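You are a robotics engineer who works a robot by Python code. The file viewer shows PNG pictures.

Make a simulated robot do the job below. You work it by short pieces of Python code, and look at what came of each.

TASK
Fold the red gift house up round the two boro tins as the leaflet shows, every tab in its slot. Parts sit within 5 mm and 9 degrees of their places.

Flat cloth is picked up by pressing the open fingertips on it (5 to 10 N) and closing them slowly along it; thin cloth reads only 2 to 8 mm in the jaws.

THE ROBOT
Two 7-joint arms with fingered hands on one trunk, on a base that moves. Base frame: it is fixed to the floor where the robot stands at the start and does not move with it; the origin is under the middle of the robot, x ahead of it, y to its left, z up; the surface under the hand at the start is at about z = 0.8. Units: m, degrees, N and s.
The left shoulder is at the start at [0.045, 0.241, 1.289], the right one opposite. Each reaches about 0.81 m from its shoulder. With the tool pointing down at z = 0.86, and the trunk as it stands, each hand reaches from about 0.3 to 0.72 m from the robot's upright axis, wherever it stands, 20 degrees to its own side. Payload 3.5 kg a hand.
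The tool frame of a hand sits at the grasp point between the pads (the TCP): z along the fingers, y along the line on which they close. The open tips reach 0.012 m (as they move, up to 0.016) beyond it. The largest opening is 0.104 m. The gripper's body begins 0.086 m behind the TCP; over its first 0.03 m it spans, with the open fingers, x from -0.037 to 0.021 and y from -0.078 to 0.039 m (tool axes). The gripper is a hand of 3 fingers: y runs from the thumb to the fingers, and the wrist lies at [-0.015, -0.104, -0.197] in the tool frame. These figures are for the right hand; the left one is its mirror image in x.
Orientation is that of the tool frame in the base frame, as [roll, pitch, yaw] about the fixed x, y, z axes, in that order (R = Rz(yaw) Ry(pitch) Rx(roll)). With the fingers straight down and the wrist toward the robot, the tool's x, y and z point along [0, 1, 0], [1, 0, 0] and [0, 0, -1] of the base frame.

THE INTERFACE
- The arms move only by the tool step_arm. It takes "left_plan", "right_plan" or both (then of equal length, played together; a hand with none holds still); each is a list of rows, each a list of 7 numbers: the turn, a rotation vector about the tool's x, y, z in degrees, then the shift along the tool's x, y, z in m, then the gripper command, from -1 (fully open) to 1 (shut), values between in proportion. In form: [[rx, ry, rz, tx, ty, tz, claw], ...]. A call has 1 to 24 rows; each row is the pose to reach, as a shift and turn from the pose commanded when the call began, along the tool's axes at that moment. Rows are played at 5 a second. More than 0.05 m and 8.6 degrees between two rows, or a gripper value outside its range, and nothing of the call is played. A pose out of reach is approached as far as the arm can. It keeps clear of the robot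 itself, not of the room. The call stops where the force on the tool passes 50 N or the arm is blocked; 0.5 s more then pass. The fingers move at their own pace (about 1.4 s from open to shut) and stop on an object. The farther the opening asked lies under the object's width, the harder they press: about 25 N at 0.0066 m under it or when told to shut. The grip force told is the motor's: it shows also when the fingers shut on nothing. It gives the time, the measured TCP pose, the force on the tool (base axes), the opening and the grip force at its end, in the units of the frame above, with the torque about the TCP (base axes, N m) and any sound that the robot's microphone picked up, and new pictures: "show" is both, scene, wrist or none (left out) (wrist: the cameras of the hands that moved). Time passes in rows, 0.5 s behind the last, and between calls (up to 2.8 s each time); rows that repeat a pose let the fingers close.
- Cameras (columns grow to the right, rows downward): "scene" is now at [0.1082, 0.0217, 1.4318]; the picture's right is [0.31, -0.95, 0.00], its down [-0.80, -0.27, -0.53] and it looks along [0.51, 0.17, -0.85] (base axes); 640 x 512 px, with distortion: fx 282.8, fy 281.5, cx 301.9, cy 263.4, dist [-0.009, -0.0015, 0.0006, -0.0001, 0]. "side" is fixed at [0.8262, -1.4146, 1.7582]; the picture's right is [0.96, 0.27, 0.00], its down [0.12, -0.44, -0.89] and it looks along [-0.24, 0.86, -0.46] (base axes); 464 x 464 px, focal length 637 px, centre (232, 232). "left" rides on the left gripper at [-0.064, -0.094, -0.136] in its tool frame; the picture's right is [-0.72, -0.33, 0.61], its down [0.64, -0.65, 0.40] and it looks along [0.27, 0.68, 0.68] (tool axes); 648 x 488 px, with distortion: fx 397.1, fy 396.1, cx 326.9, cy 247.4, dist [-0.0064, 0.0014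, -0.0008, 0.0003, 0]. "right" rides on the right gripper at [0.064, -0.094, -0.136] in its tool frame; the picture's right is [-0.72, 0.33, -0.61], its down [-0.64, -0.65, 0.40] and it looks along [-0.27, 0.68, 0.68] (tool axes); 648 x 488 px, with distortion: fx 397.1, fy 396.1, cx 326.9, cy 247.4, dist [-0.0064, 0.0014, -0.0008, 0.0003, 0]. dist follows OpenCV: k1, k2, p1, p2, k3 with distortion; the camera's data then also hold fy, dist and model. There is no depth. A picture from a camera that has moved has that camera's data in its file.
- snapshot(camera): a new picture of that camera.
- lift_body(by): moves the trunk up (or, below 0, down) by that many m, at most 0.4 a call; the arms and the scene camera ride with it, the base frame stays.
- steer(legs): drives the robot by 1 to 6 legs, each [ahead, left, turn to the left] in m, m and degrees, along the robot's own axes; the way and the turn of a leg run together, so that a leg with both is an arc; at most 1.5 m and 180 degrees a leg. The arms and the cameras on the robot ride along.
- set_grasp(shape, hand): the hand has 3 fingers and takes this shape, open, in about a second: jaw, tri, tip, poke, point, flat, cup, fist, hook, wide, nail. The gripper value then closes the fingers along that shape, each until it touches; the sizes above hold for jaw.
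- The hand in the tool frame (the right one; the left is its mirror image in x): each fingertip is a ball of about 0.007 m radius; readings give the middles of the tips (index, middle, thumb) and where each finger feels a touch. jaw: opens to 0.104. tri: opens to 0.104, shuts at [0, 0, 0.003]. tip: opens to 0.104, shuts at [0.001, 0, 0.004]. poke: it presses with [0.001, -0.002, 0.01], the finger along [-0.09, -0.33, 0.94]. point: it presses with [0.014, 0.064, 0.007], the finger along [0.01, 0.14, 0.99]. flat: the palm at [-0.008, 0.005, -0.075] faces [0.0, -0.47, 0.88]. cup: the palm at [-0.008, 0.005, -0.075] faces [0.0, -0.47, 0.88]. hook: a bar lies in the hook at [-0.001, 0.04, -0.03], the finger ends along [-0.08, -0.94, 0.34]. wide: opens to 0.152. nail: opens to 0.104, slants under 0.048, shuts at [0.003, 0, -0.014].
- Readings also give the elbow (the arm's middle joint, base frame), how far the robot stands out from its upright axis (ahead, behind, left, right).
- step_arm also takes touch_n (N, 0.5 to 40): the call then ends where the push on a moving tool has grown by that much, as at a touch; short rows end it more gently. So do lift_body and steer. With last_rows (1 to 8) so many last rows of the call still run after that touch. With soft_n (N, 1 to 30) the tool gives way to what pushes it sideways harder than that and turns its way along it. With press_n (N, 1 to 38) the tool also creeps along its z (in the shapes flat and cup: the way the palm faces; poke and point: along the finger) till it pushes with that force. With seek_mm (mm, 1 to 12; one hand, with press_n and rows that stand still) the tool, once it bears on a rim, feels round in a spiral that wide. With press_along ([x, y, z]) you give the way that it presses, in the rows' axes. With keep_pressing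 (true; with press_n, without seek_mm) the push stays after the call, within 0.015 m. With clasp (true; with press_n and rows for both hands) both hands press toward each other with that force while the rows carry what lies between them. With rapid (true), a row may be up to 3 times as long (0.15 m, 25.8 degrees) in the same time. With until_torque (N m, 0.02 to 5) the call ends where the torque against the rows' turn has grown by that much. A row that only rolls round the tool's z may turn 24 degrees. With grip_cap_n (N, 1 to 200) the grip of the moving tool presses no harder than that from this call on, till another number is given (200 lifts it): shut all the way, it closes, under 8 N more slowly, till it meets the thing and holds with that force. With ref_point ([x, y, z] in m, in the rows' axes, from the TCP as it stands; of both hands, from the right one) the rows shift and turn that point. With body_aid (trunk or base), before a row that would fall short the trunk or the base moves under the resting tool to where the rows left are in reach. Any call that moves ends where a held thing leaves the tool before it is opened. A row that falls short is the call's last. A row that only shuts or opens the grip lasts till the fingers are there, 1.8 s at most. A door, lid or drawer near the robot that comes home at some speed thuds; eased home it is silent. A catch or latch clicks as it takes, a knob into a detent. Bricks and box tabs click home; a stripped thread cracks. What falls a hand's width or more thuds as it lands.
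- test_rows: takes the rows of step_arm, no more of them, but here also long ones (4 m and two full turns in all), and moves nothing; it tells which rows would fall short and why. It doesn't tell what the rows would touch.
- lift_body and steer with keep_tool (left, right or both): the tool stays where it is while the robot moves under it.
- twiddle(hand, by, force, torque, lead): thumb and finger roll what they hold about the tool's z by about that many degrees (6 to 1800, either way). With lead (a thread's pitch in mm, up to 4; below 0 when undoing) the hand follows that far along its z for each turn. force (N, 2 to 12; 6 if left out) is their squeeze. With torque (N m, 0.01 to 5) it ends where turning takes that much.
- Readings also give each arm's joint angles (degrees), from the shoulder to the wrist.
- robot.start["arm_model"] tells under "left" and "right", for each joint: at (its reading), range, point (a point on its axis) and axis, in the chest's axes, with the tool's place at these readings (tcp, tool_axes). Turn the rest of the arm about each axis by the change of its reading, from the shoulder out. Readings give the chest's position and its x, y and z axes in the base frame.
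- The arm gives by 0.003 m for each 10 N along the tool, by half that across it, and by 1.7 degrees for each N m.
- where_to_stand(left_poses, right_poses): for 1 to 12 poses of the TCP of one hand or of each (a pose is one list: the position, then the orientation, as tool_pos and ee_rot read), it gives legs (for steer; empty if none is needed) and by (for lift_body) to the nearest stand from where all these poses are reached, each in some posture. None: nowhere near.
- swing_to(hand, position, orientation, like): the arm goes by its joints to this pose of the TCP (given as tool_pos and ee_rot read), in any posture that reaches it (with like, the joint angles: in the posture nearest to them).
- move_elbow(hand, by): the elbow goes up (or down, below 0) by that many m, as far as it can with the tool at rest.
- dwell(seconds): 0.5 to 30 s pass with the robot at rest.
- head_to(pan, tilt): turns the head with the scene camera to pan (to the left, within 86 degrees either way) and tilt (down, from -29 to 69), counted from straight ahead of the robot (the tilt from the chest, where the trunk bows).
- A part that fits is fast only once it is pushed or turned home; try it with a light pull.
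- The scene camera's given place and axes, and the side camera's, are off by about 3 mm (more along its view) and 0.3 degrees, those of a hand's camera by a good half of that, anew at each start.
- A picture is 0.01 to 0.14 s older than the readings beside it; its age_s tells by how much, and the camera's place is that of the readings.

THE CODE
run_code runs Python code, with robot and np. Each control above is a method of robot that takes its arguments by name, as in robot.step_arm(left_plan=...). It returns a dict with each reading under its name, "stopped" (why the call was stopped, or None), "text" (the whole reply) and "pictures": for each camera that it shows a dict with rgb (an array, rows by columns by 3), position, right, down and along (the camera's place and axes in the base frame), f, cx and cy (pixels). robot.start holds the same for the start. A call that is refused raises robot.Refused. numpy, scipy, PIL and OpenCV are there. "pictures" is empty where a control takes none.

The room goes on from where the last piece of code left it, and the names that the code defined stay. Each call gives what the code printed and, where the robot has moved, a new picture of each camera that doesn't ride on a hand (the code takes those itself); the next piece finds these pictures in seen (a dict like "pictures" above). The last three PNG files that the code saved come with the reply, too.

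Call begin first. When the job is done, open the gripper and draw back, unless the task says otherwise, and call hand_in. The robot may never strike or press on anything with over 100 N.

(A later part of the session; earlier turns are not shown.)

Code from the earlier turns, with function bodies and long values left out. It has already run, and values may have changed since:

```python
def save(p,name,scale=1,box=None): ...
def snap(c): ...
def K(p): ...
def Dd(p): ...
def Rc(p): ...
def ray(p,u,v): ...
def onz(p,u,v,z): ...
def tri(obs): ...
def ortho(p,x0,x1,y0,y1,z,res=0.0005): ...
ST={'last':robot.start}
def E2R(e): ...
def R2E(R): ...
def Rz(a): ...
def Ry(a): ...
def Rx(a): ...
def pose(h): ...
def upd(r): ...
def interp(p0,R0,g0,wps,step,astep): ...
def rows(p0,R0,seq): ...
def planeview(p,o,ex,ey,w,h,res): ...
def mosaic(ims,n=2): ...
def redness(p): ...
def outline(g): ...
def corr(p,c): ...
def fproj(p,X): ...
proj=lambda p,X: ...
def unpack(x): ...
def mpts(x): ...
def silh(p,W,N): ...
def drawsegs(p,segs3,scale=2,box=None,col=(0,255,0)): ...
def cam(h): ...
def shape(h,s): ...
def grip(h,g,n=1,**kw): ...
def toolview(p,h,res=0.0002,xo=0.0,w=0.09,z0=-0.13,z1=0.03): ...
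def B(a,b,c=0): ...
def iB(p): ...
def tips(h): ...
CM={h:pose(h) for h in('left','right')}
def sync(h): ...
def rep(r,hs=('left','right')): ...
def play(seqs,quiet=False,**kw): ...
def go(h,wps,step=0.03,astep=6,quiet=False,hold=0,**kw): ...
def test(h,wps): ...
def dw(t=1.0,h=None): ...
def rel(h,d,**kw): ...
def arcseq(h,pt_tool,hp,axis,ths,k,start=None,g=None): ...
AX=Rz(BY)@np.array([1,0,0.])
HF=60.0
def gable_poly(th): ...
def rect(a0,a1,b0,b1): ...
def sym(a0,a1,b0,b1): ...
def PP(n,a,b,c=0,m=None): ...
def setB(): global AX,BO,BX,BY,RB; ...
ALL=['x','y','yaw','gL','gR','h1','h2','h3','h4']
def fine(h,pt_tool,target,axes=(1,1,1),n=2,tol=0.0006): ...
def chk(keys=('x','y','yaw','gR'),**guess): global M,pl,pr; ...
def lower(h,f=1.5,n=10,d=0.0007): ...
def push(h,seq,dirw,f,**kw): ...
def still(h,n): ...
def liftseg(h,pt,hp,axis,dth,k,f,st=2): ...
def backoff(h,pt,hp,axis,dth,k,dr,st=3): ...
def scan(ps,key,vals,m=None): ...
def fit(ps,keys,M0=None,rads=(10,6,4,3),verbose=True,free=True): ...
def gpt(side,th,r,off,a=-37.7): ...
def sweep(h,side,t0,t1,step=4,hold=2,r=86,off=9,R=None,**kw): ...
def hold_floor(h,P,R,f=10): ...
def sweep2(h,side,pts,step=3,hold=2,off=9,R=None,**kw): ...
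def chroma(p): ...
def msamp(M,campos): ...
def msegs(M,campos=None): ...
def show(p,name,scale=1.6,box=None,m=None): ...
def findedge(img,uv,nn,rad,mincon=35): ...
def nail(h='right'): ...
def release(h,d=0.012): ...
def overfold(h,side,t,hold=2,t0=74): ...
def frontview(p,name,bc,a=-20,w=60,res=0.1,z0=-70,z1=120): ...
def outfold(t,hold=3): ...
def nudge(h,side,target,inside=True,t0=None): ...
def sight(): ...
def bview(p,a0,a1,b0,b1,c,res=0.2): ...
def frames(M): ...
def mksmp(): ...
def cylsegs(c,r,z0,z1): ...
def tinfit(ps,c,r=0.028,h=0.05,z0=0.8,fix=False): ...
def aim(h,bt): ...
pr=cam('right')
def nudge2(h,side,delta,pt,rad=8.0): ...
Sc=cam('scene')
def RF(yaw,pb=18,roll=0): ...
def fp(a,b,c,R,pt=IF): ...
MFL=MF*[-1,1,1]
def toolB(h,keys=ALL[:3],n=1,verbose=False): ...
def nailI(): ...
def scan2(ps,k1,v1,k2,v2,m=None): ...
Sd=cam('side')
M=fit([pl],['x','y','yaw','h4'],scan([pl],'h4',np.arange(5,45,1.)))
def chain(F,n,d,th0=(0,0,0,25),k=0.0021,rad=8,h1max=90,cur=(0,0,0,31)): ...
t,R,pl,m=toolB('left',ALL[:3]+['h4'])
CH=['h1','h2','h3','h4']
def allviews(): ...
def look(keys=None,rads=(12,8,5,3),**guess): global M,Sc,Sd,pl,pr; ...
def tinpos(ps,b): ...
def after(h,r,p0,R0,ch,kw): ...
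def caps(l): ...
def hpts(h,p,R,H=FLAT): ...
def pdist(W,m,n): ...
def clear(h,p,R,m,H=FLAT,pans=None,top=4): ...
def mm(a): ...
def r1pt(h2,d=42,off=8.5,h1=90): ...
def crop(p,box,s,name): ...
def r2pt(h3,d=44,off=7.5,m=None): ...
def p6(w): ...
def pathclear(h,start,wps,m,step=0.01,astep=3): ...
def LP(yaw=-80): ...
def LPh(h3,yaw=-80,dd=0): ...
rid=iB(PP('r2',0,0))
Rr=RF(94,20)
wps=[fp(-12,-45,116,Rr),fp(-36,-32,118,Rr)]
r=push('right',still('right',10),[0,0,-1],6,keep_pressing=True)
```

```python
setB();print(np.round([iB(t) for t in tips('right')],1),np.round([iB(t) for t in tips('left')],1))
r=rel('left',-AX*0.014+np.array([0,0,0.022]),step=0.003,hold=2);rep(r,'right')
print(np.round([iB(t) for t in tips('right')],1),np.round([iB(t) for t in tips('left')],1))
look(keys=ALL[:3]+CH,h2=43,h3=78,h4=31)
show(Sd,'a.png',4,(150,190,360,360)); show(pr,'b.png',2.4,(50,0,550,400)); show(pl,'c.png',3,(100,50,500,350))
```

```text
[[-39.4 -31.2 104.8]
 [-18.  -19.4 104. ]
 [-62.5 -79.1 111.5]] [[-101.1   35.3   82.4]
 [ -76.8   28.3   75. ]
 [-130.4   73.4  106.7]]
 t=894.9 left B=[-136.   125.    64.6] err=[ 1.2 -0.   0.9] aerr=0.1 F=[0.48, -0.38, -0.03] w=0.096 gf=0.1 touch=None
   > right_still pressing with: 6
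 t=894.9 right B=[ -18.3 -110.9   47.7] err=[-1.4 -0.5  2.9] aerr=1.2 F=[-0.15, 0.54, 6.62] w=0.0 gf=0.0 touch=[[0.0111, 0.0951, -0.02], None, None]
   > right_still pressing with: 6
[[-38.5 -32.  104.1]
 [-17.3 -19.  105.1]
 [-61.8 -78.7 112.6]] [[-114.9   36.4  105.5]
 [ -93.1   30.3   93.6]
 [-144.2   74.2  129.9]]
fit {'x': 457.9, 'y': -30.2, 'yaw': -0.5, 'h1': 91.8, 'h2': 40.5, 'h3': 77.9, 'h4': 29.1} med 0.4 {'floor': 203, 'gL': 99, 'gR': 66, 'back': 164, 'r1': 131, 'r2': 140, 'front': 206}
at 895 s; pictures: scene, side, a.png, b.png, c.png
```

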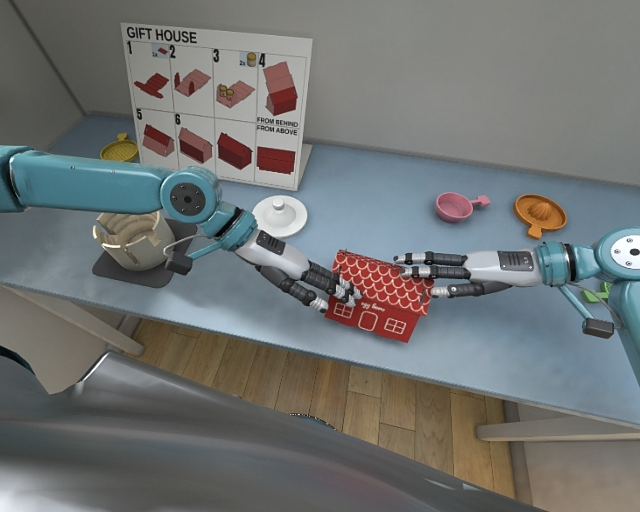

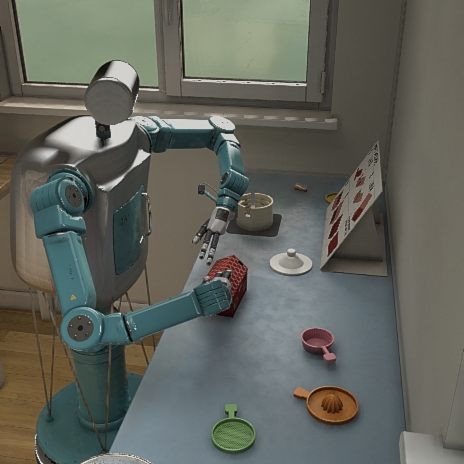

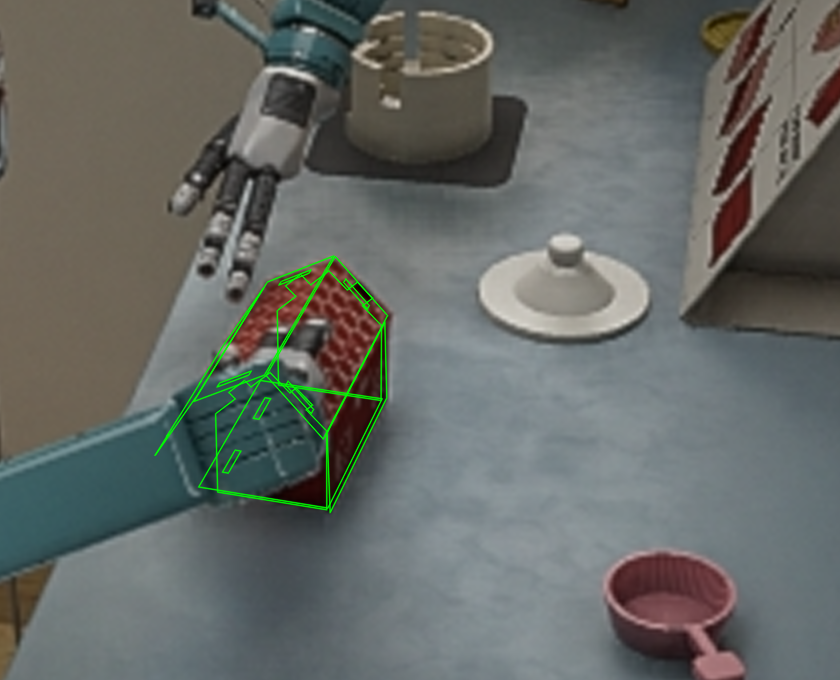

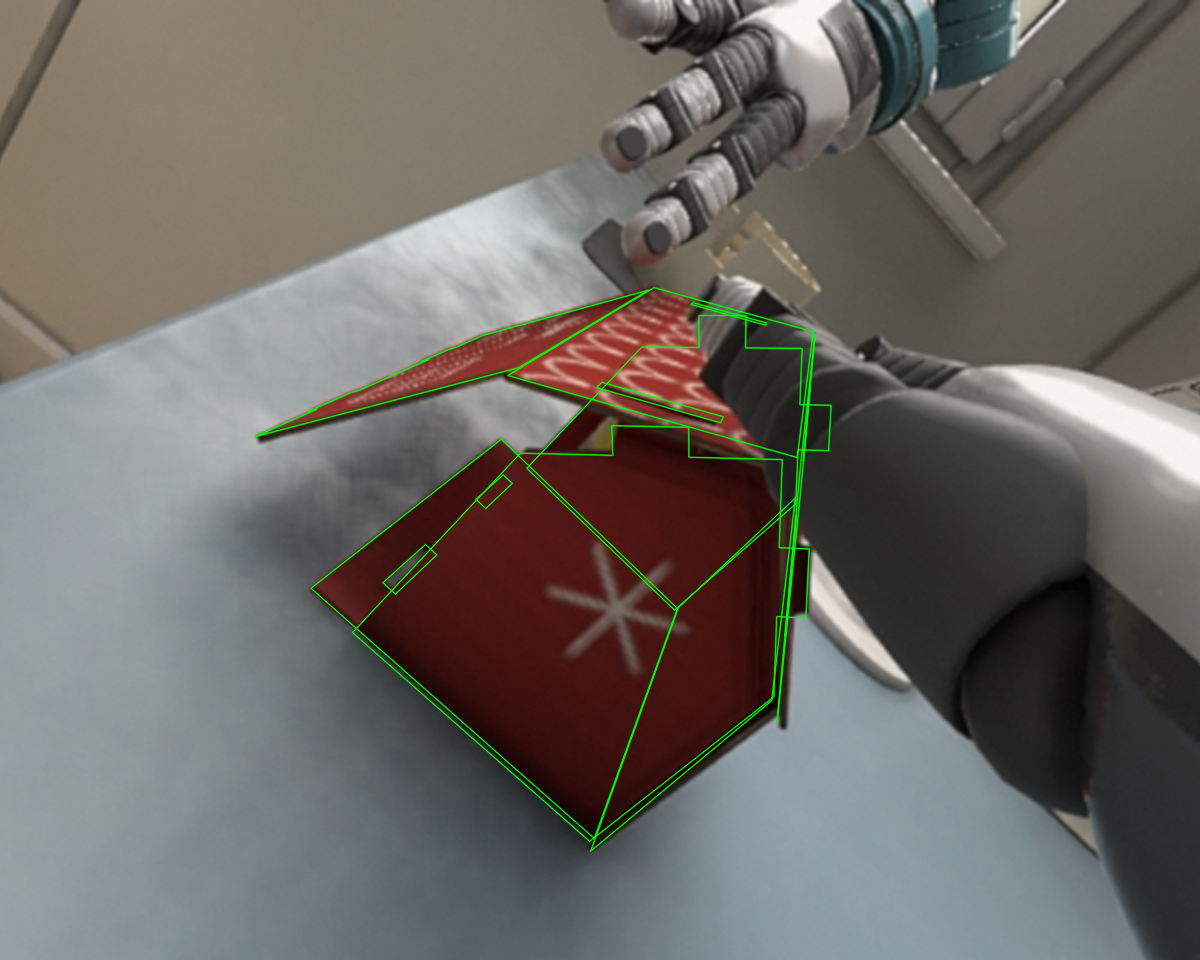

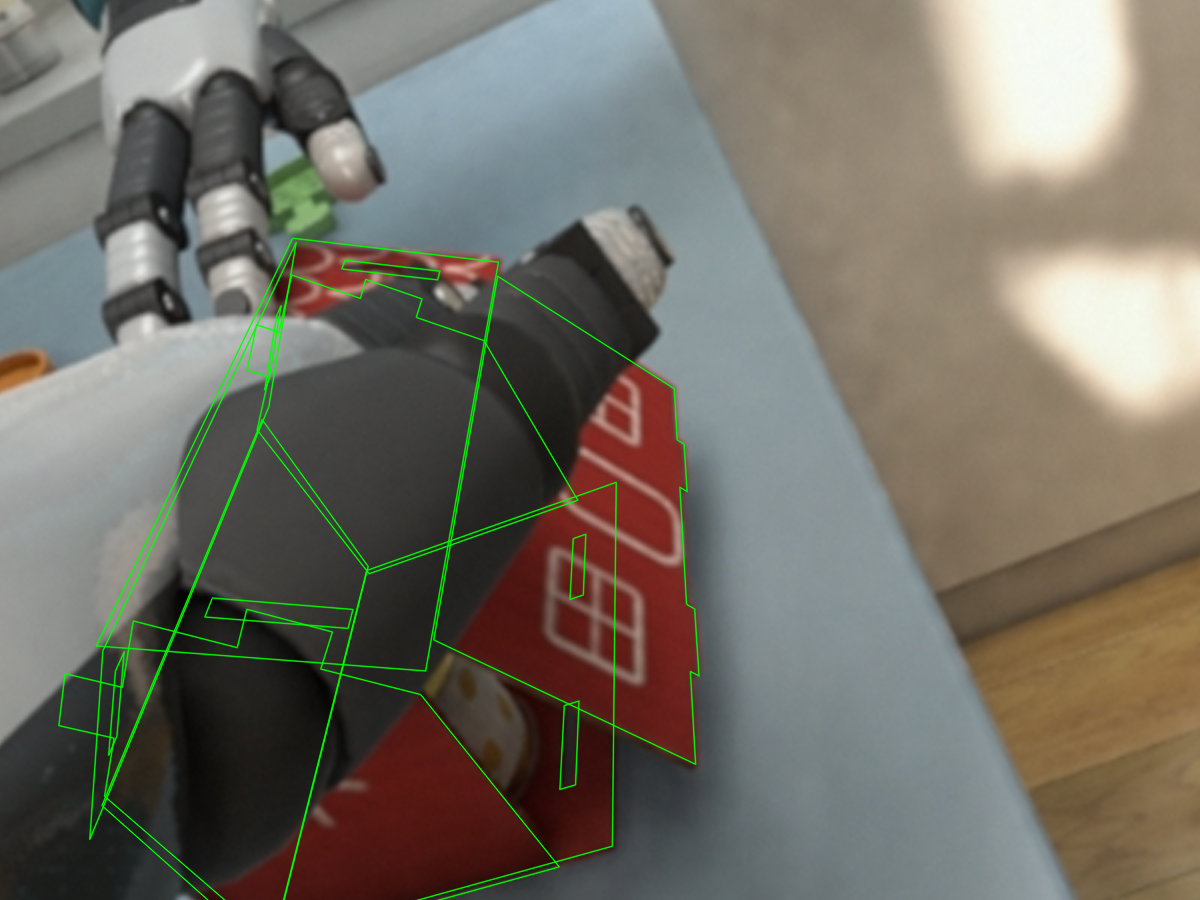

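```python
setB();mH=dict(M,h1=90.3,h2=44.5,h3=90,h4=45)
def wallpt(d2,d3,s=45,off=8):
    m=dict(mH,h3=d2-134.8,h4=d3-d2);q=iB(PP('front',s,0,-off,m));return q[[0,2]],m,iB(PP('front',HF+2.4,0,0,m))[[0,2]]
Rw=RF(-72,16,-15)
W=[]
for d2,d3 in [(210,240),(216,255),(218.5,263),(220,272),(225,270)]:
    c,m,t=wallpt(d2,d3);w=fp(c[0],5,c[1],Rw,MFL);W.append(w);print(np.round(c,1),np.round(t,1),clear('left',*w,m,top=4))
pre=[fp(-125,20,80,RF(-76,12,-18),MFL),fp(-128,5,48,Rw,MFL)]
st=pose('left')
for w in pre:
    print(pathclear('left',st,[w],M)); st=w
q=test('left',pre+W)
print(ST['last']['left_elbow'])
```

```text
[-115.    37.9] [-116.8   18.8] [(-1.7, 'middle', 'front', (45, 4)), (21.9, 'index', 'front', (51, 9)), (27.3, 'palm', 'front', (18, 96)), (27.4, 'palm', 'r2', (86, 96))]
[-101.8   26.6] [-98.6   7.8] [(-1.6, 'middle', 'front', (46, 4)), (19.1, 'middle', 'table', ()), (19.4, 'palm', 'r2', (80, 96)), (20.1, 'middle', 'floor', (-100, 4))]
[-94.4  22.4] [-88.6   4.2] [(-1.5, 'middle', 'front', (46, 4)), (13.6, 'middle', 'floor', (-93, 4)), (14.9, 'middle', 'table', ()), (15.5, 'palm', 'r2', (76, 96))]
[-86.5  19.7] [-77.9   2.6] [(-1.3, 'middle', 'front', (46, 4)), (9.1, 'middle', 'gL', (-93, 44)), (10.4, 'middle', 'floor', (-85, 4)), (11.9, 'palm', 'r2', (71, 96))]
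[-84.8  16.4] [-76.8  -1. ] [(-1.4, 'middle', 'front', (46, 4)), (7.1, 'middle', 'floor', (-83, 4)), (7.5, 'middle', 'gL', (-92, 41)), (8.9, 'middle', 'table', ())]
([((14.1, 'middle', 'front', (-5, 27)), 0)], 4)
([((13.7, 'middle', 'front', (45, 4)), 4)], 5)
every row is in reach
left fingertips at the last pose, as now bent (base frame): [[0.352, -0.02, 0.824], [0.375, -0.026, 0.816], [0.317, 0.018, 0.841]]
[0.2495, 0.4881, 1.0866]
at 895 s; pictures: scene, side
```

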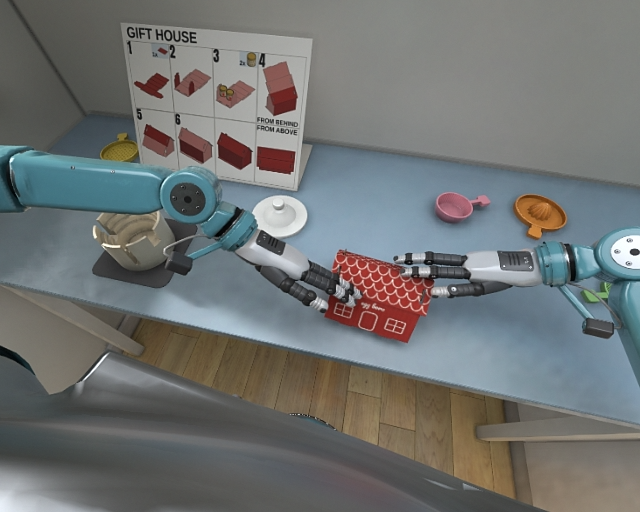

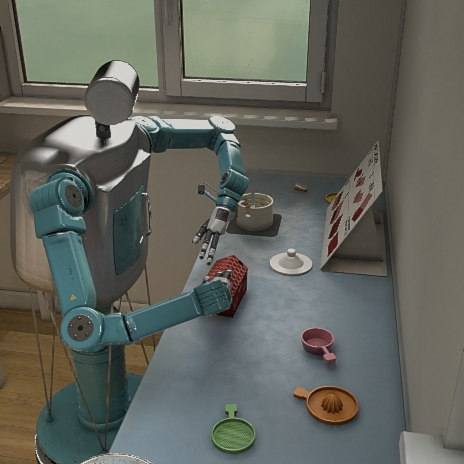

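```python
r=go('left',pre,step=0.01,astep=3,hold=0)
def WF(a,c,b=5): return fp(a,b,c,Rw,MFL)
r=go('left',[WF(-115,37),WF(-107,31),WF(-100,27)],step=0.002,hold=2,touch_n=3);rep(r,'right')
print(np.round([iB(t) for t in tips('right')],1),np.round([iB(t) for t in tips('left')],1))
look(keys=ALL[:3]+CH,h2=41,h3=86,h4=36)
print(iB(PP('front',HF+2.4,0,0)))
show(Sd,'a.png',4,(150,190,360,360)); show(pr,'b.png',3,(80,80,480,380)); show(pl,'c.png',3,(150,50,550,350))
```

```text
t=897.2 left B=[-171.6   92.2    4.5] err=[-0.1  0.   1.6] aerr=0.3 F=[0.4, -1.4, -0.2] w=0.096 gf=0.1 touch=None
   > right_still pressing with: 6
 t=902.0 left B=[-141.3   90.4  -18.1] err=[ 1.7 -1.3  0. ] aerr=0.2 F=[-0.61, -0.2, 0.19] w=0.096 gf=0.1 touch=[None, [0.0177, 0.1058, -0.0185], None]
   > right_still pressing with: 6
 t=902.0 right B=[ -19.  -111.4   47.7] err=[-1.6 -0.5  2.9] aerr=1.2 F=[-0.47, 0.7, 6.58] w=0.0963 gf=0.0 touch=[[0.0106, 0.0943, -0.0198], None, None]
   > right_still pressing with: 6
[[-39.3 -32.6 104.1]
 [-18.1 -19.5 105.1]
 [-62.6 -79.2 112.6]] [[-120.3    8.5   35. ]
 [ -96.6    3.1   25. ]
 [-154.6   46.5   51.3]]
fit {'x': 458.2, 'y': -30.7, 'yaw': -0.9, 'h1': 89.9, 'h2': 40.9, 'h3': 86.9, 'h4': 36.6} med 0.42 {'floor': 156, 'gL': 70, 'gR': 63, 'back': 165, 'r1': 147, 'r2': 129, 'front': 195}
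[-94.7941   0.2869   9.4008]
at 902 s; pictures: scene, side, a.png, b.png, c.png
```

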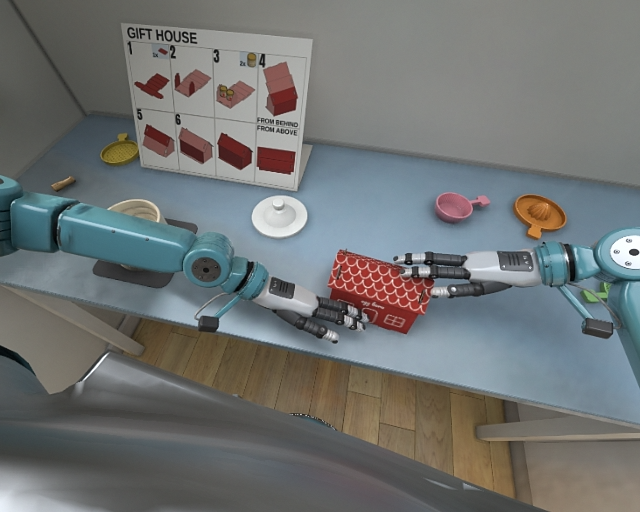

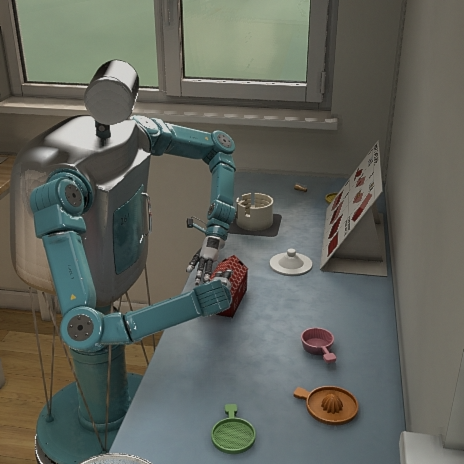

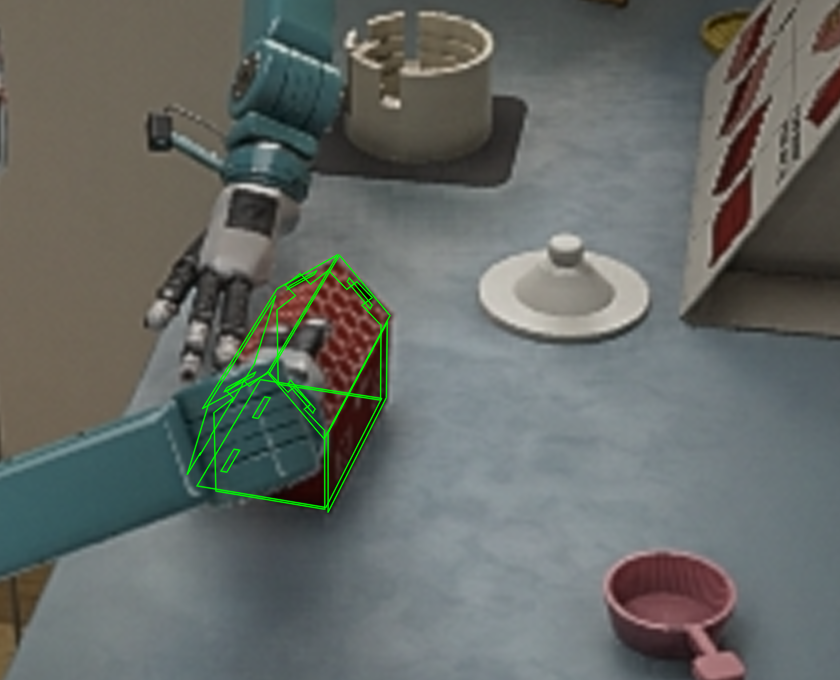

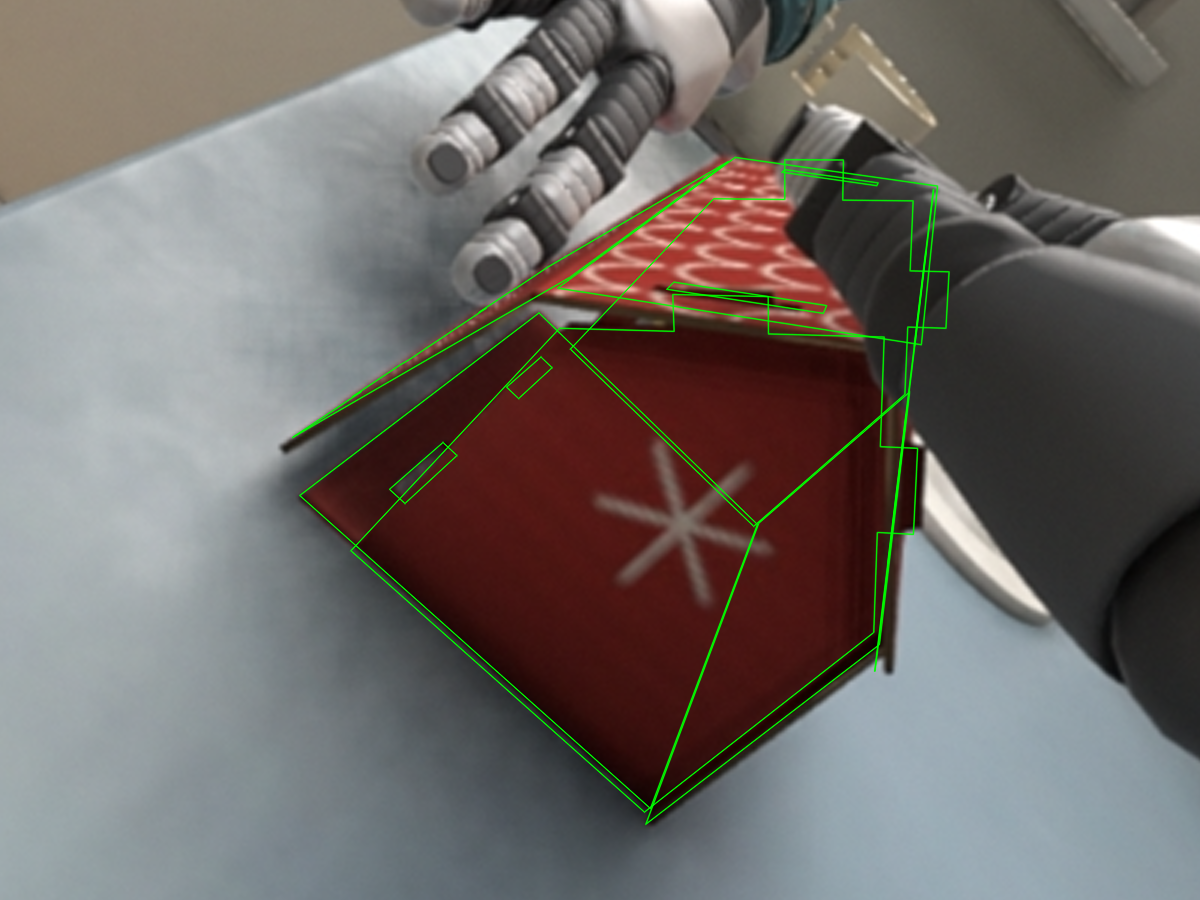

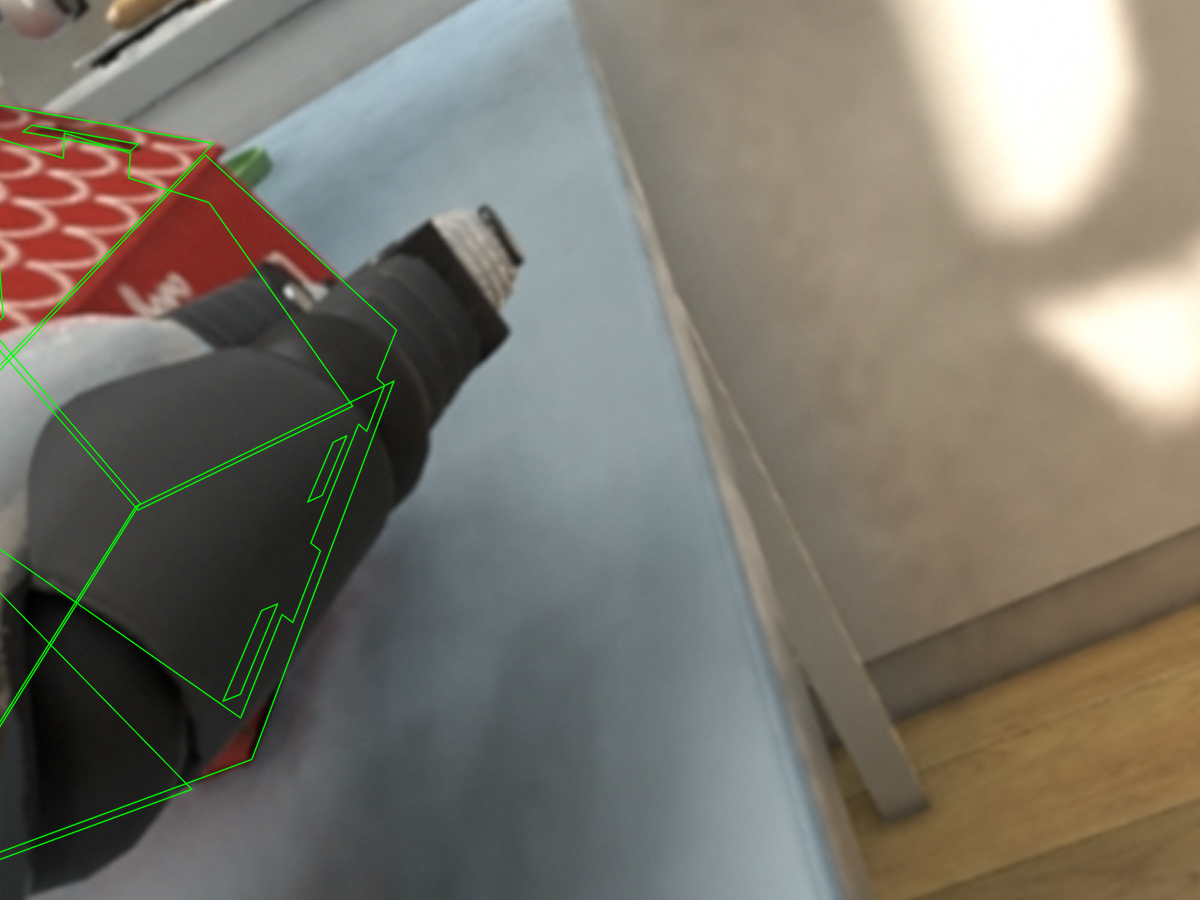

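```python
setB()
r=go('left',[WF(-94,25),WF(-89,24)],step=0.0012,hold=2,touch_n=3);rep(r,'right')
print(np.round([iB(t) for t in tips('right')],1),np.round([iB(t) for t in tips('left')],1))
look(keys=ALL[:3]+CH,h1=89.5,h2=44,h3=87,h4=45)
print(iB(PP('front',HF+2.4,0,0)))
crop(Sc,(310,230,460,360),6,'a.png'); show(pr,'b.png',3,(80,80,480,380)); crop(pr,(160,160,320,290),7,'c.png')
```

```text
t=905.1 left B=[-133.8   91.8  -19.8] err=[-0.7  0.   1.3] aerr=0.5 F=[-1.86, 0.48, -0.09] w=0.096 gf=0.1 touch=[None, [0.0162, 0.1117, -0.0202], None]
   > right_still pressing with: 6
 t=905.1 right B=[ -18.3 -111.3   47.5] err=[-1.5 -0.7  2.7] aerr=1.2 F=[-0.58, -0.47, 6.32] w=0.0963 gf=0.1 touch=[[0.0097, 0.0944, -0.021], None, None]
   > right_still pressing with: 6
[[-38.3 -31.9 105.1]
 [-18.2 -19.4 104.9]
 [-62.1 -79.4 112.4]] [[-112.5   10.    33.4]
 [ -88.1    2.8   26.6]
 [-147.1   47.9   49.6]]
fit {'x': 460.0, 'y': -29.3, 'yaw': -1.0, 'h1': 89.6, 'h2': 43.1, 'h3': 87.0, 'h4': 42.2} med 0.4 {'floor': 142, 'gL': 78, 'gR': 56, 'back': 180, 'r1': 143, 'r2': 169, 'front': 157}
[-85.0396   1.6028   4.7976]
at 905 s; pictures: scene, side, a.png, b.png, c.png
```

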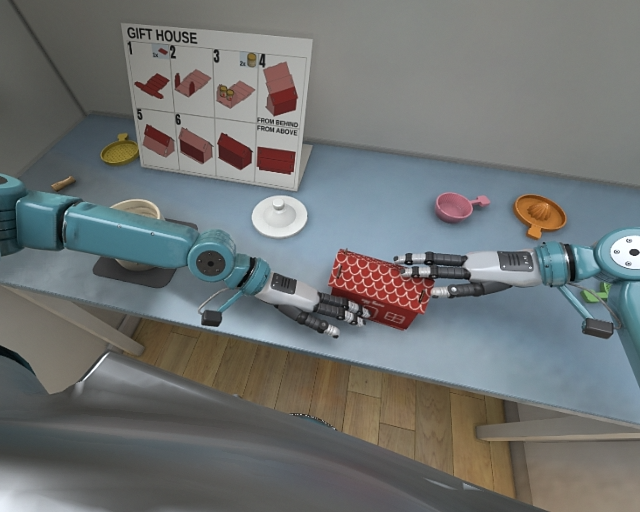

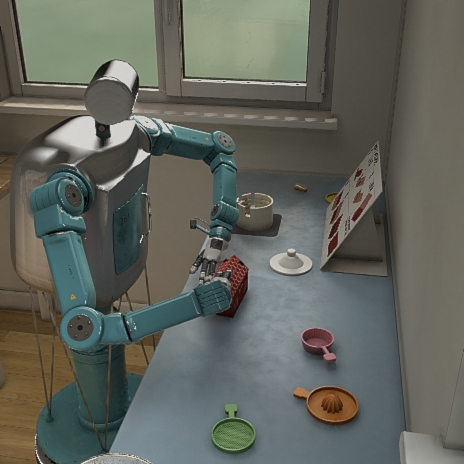

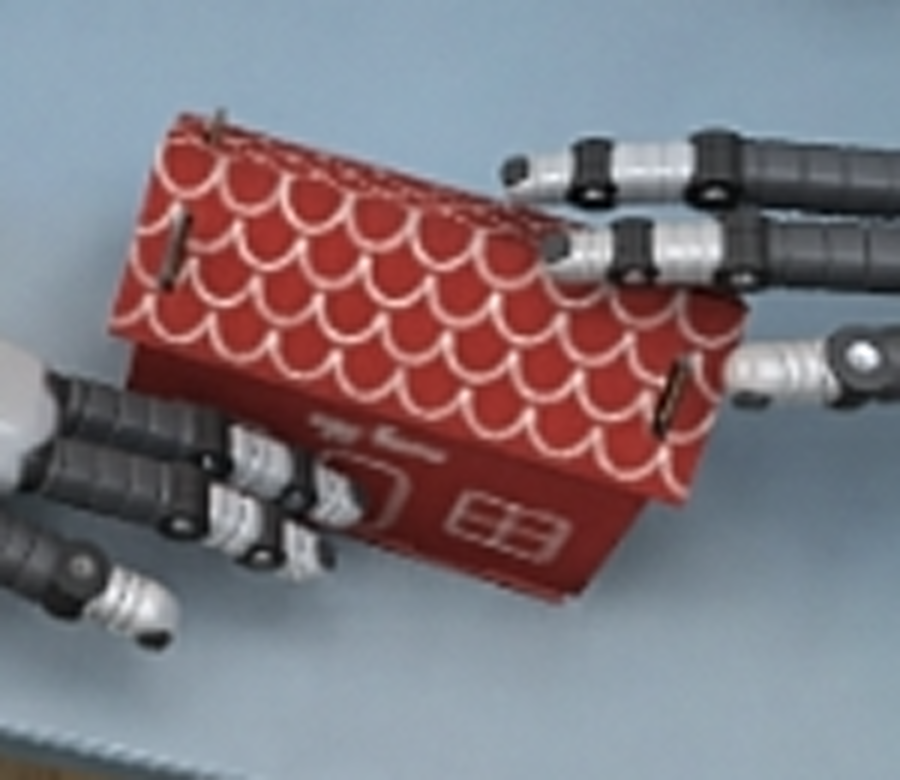

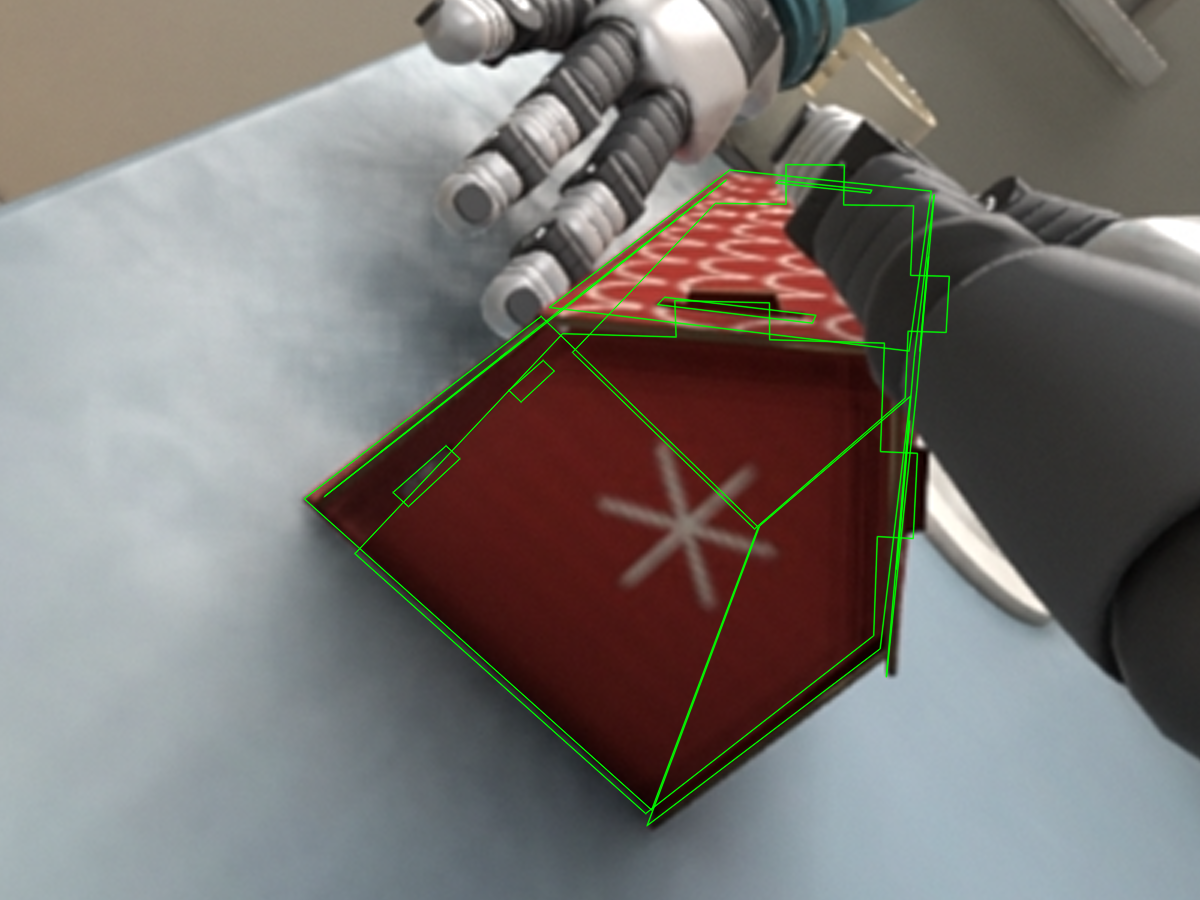

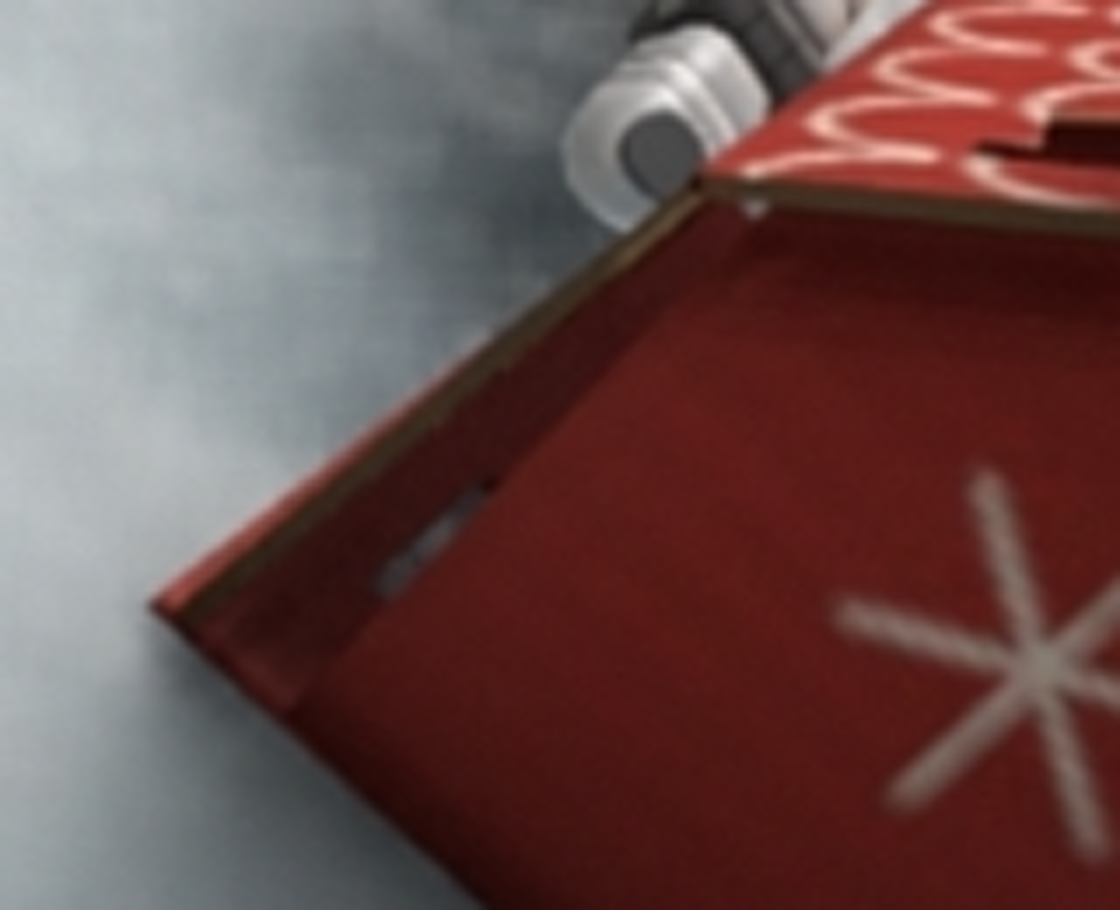

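```python
r=go('left',[WF(-84,23.5),WF(-79,22.5)],step=0.001,hold=2,touch_n=2.5);rep(r,'right')
print(np.round([iB(t) for t in tips('right')],1),np.round([iB(t) for t in tips('left')],1))
look(keys=ALL[:3]+CH,h1=89.5,h2=44,h3=89,h4=47)
print(iB(PP('front',HF+2.4,0,0)))
crop(Sc,(310,230,460,360),6,'a.png'); show(pr,'b.png',3,(80,80,480,380)); crop(pr,(160,160,320,290),7,'c.png')
```

```text
STOP: stopped in row 5 (left hand): the force on the tool changed by as much as was asked; the commanded pose now lies on the row's line, as far along as the tool got
 t=906.6 left B=[-131.    91.9  -21.1] err=[0.1 0.2 0.2] aerr=0.5 F=[-2.9, 0.5, 0.3] w=0.096 gf=0.0 touch=[None, [0.0154, 0.1114, -0.0188], None]
   > right_still pressing with: 6
STOP: stopped in row 5 (left hand): the force on the tool changed by as much as was asked; the commanded pose now lies on the row's line, as far along as the tool got
 t=906.6 right B=[ -18.2 -111.4   47.6] err=[-1.4 -0.8  2.8] aerr=1.3 F=[0.6, -0.7, 6.6] w=0.0963 gf=0.1 touch=[[0.0099, 0.0939, -0.02], None, None]
   > right_still pressing with: 6
[[-37.9 -32.  105.3]
 [-17.8 -19.6 105.2]
 [-61.9 -79.5 112.6]] [[-109.8   10.1   32.1]
 [ -86.2    4.    23.3]
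 [-144.4   48.    48.3]]
fit {'x': 462.7, 'y': -29.6, 'yaw': -1.4, 'h1': 91.9, 'h2': 39.9, 'h3': 87.6, 'h4': 42.4} med 0.45 {'floor': 143, 'gL': 78, 'gR': 80, 'back': 175, 'r1': 154, 'r2': 170, 'front': 150}
[-84.4865   1.7941   5.6458]
at 907 s; pictures: scene, side, a.png, b.png, c.png
```

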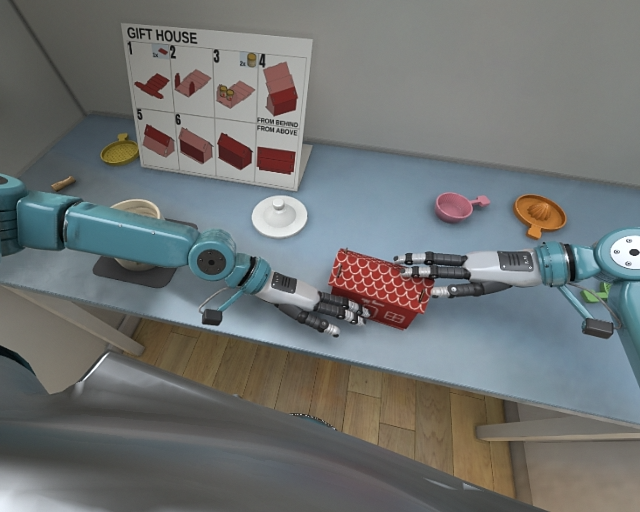

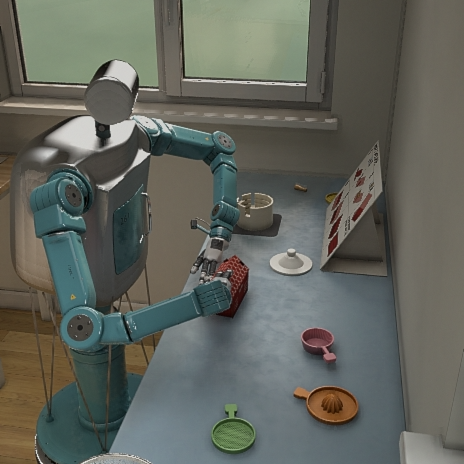

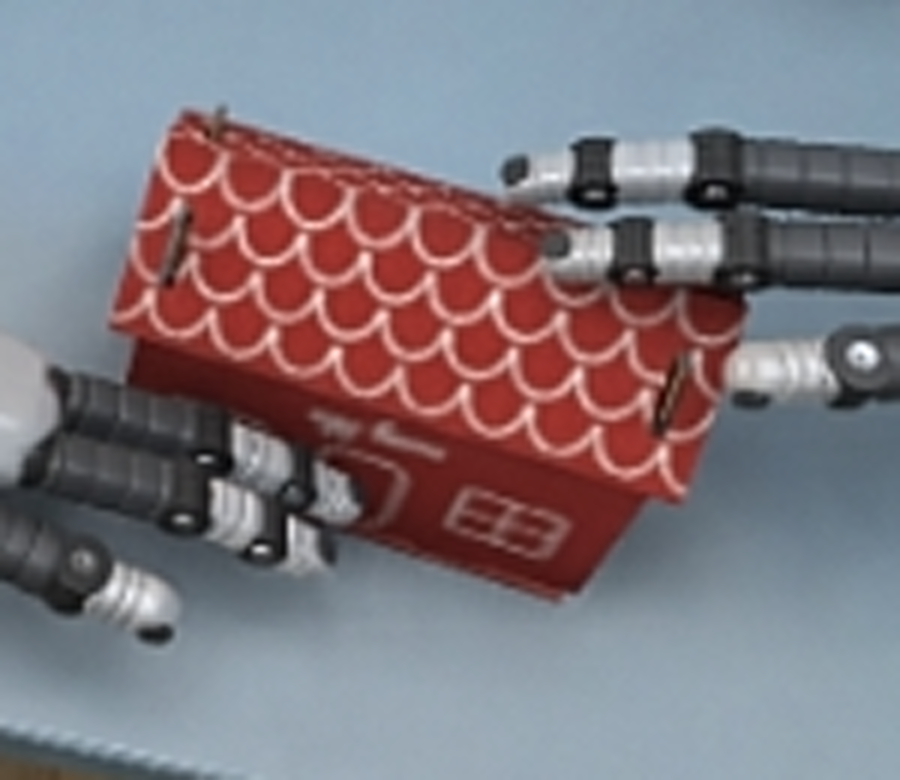

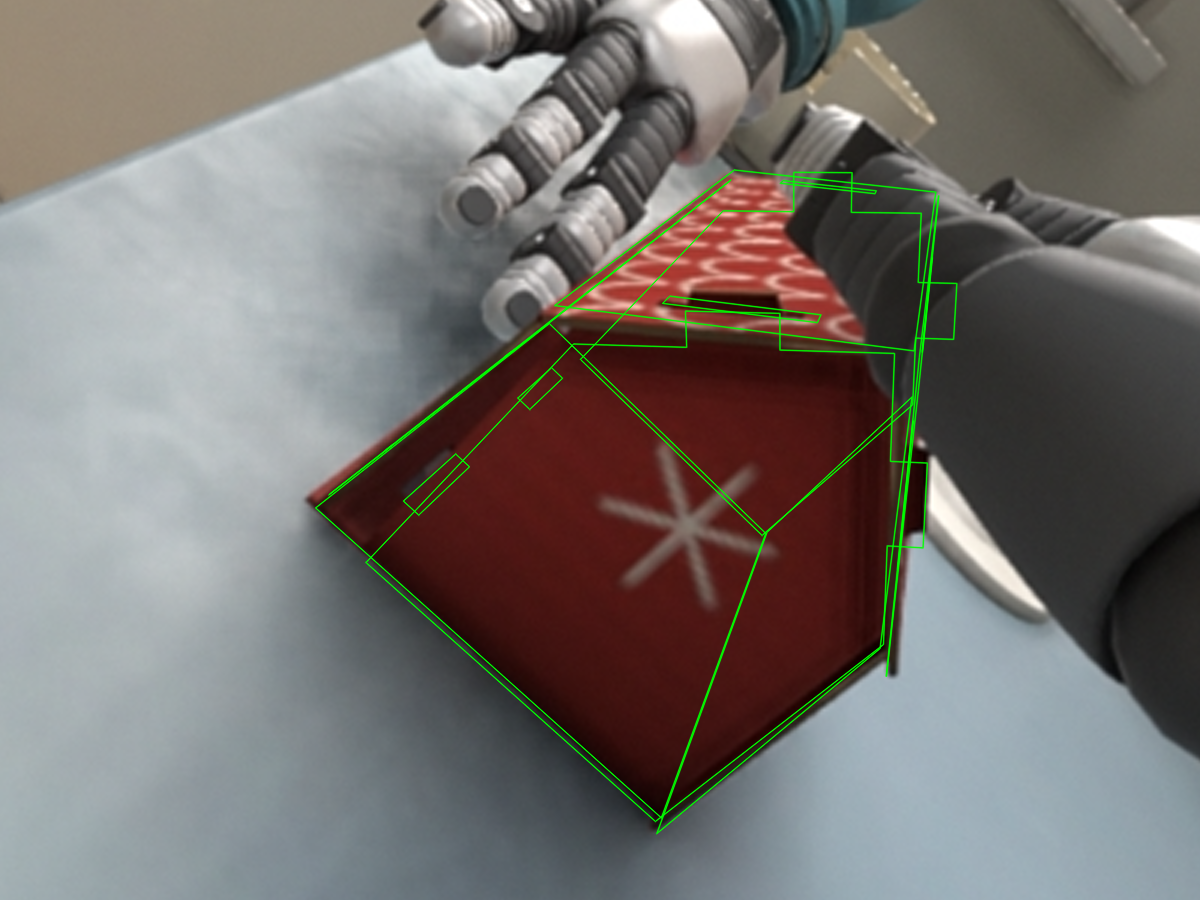

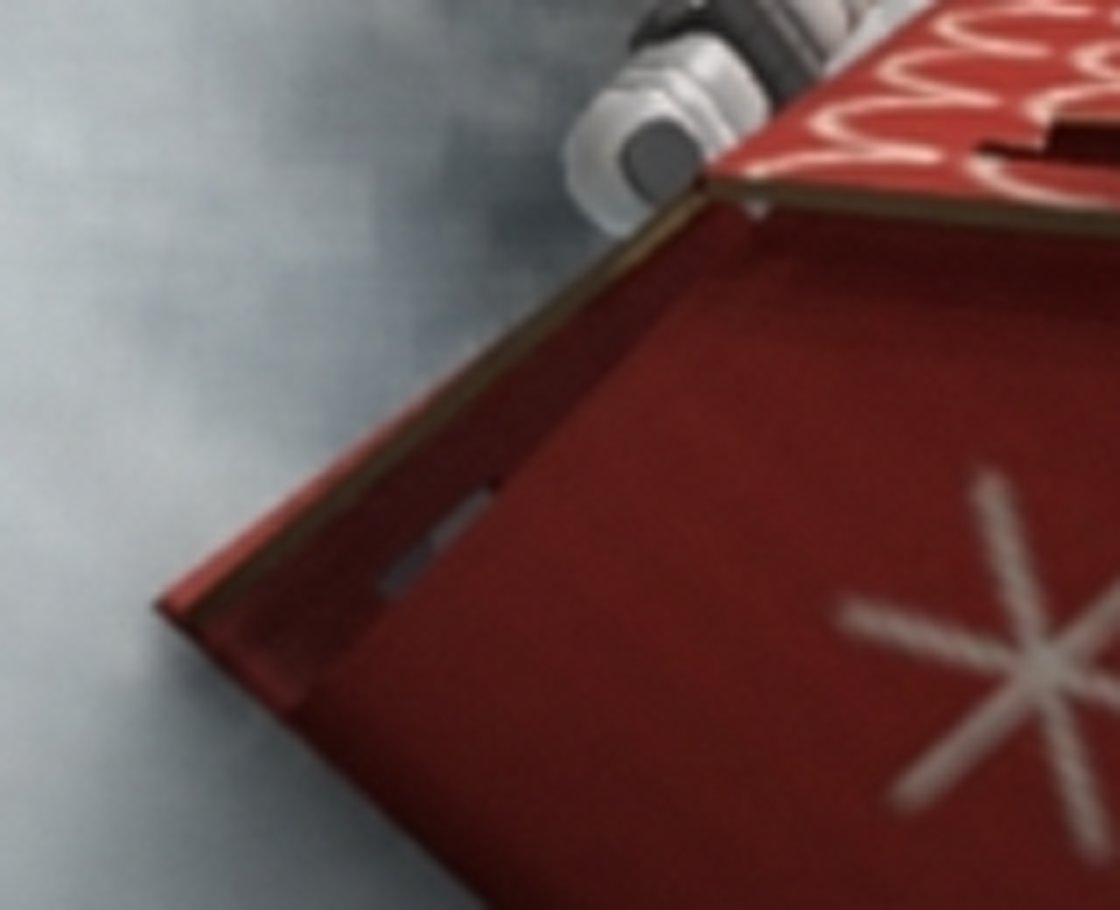

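```python
print(np.round(iB(CM['left'][0]+CM['left'][1]@MFL),1))
r=go('left',[WF(-92,22),WF(-95,13)],step=0.0015,hold=1)
crop(cam('right'),(160,160,320,290),7,'a.png')
r=go('left',[WF(-89,13.5),WF(-84,14.5),WF(-80,15)],step=0.001,hold=2,touch_n=2.8);rep(r,'right')
print(np.round([iB(t) for t in tips('right')],1),np.round([iB(t) for t in tips('left')],1))
pl,pr,Sd,Sc=allviews()
crop(Sc,(310,230,460,360),6,'b.png');  crop(pr,(160,160,320,290),7,'c.png')
```

```text
[-86.9   5.   23.8]
 t=909.2 left B=[-139.2   91.7  -31.4] err=[-0.  -0.   0.5] aerr=0.2 F=[0.1, 0.0, -0.6] w=0.096 gf=0.1 touch=None
   > right_still pressing with: 6
 t=913.8 left B=[-123.8   92.3  -30. ] err=[0.3 0.4 0.1] aerr=0.2 F=[-0.91, 0.44, -0.17] w=0.096 gf=0.0 touch=[None, [0.018, 0.1082, -0.0211], None]
   > right_still pressing with: 6
   > heard: click, click
 t=913.8 right B=[ -17.1 -110.8   46.3] err=[-0.3 -0.2  1.5] aerr=1.0 F=[-0.68, 0.21, 4.76] w=0.0963 gf=0.0 touch=[[0.0087, 0.0932, -0.0203], None, None]
   > right_still pressing with: 6
   > heard: click, click
[[-38.8 -32.3 102.2]
 [-17.4 -18.7 103.4]
 [-61.2 -78.9 111. ]] [[-101.9   10.6   23.2]
 [ -76.2    4.5   15. ]
 [-136.6   48.3   39.5]]
at 914 s; pictures: scene, side, a.png, b.png, c.png
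```

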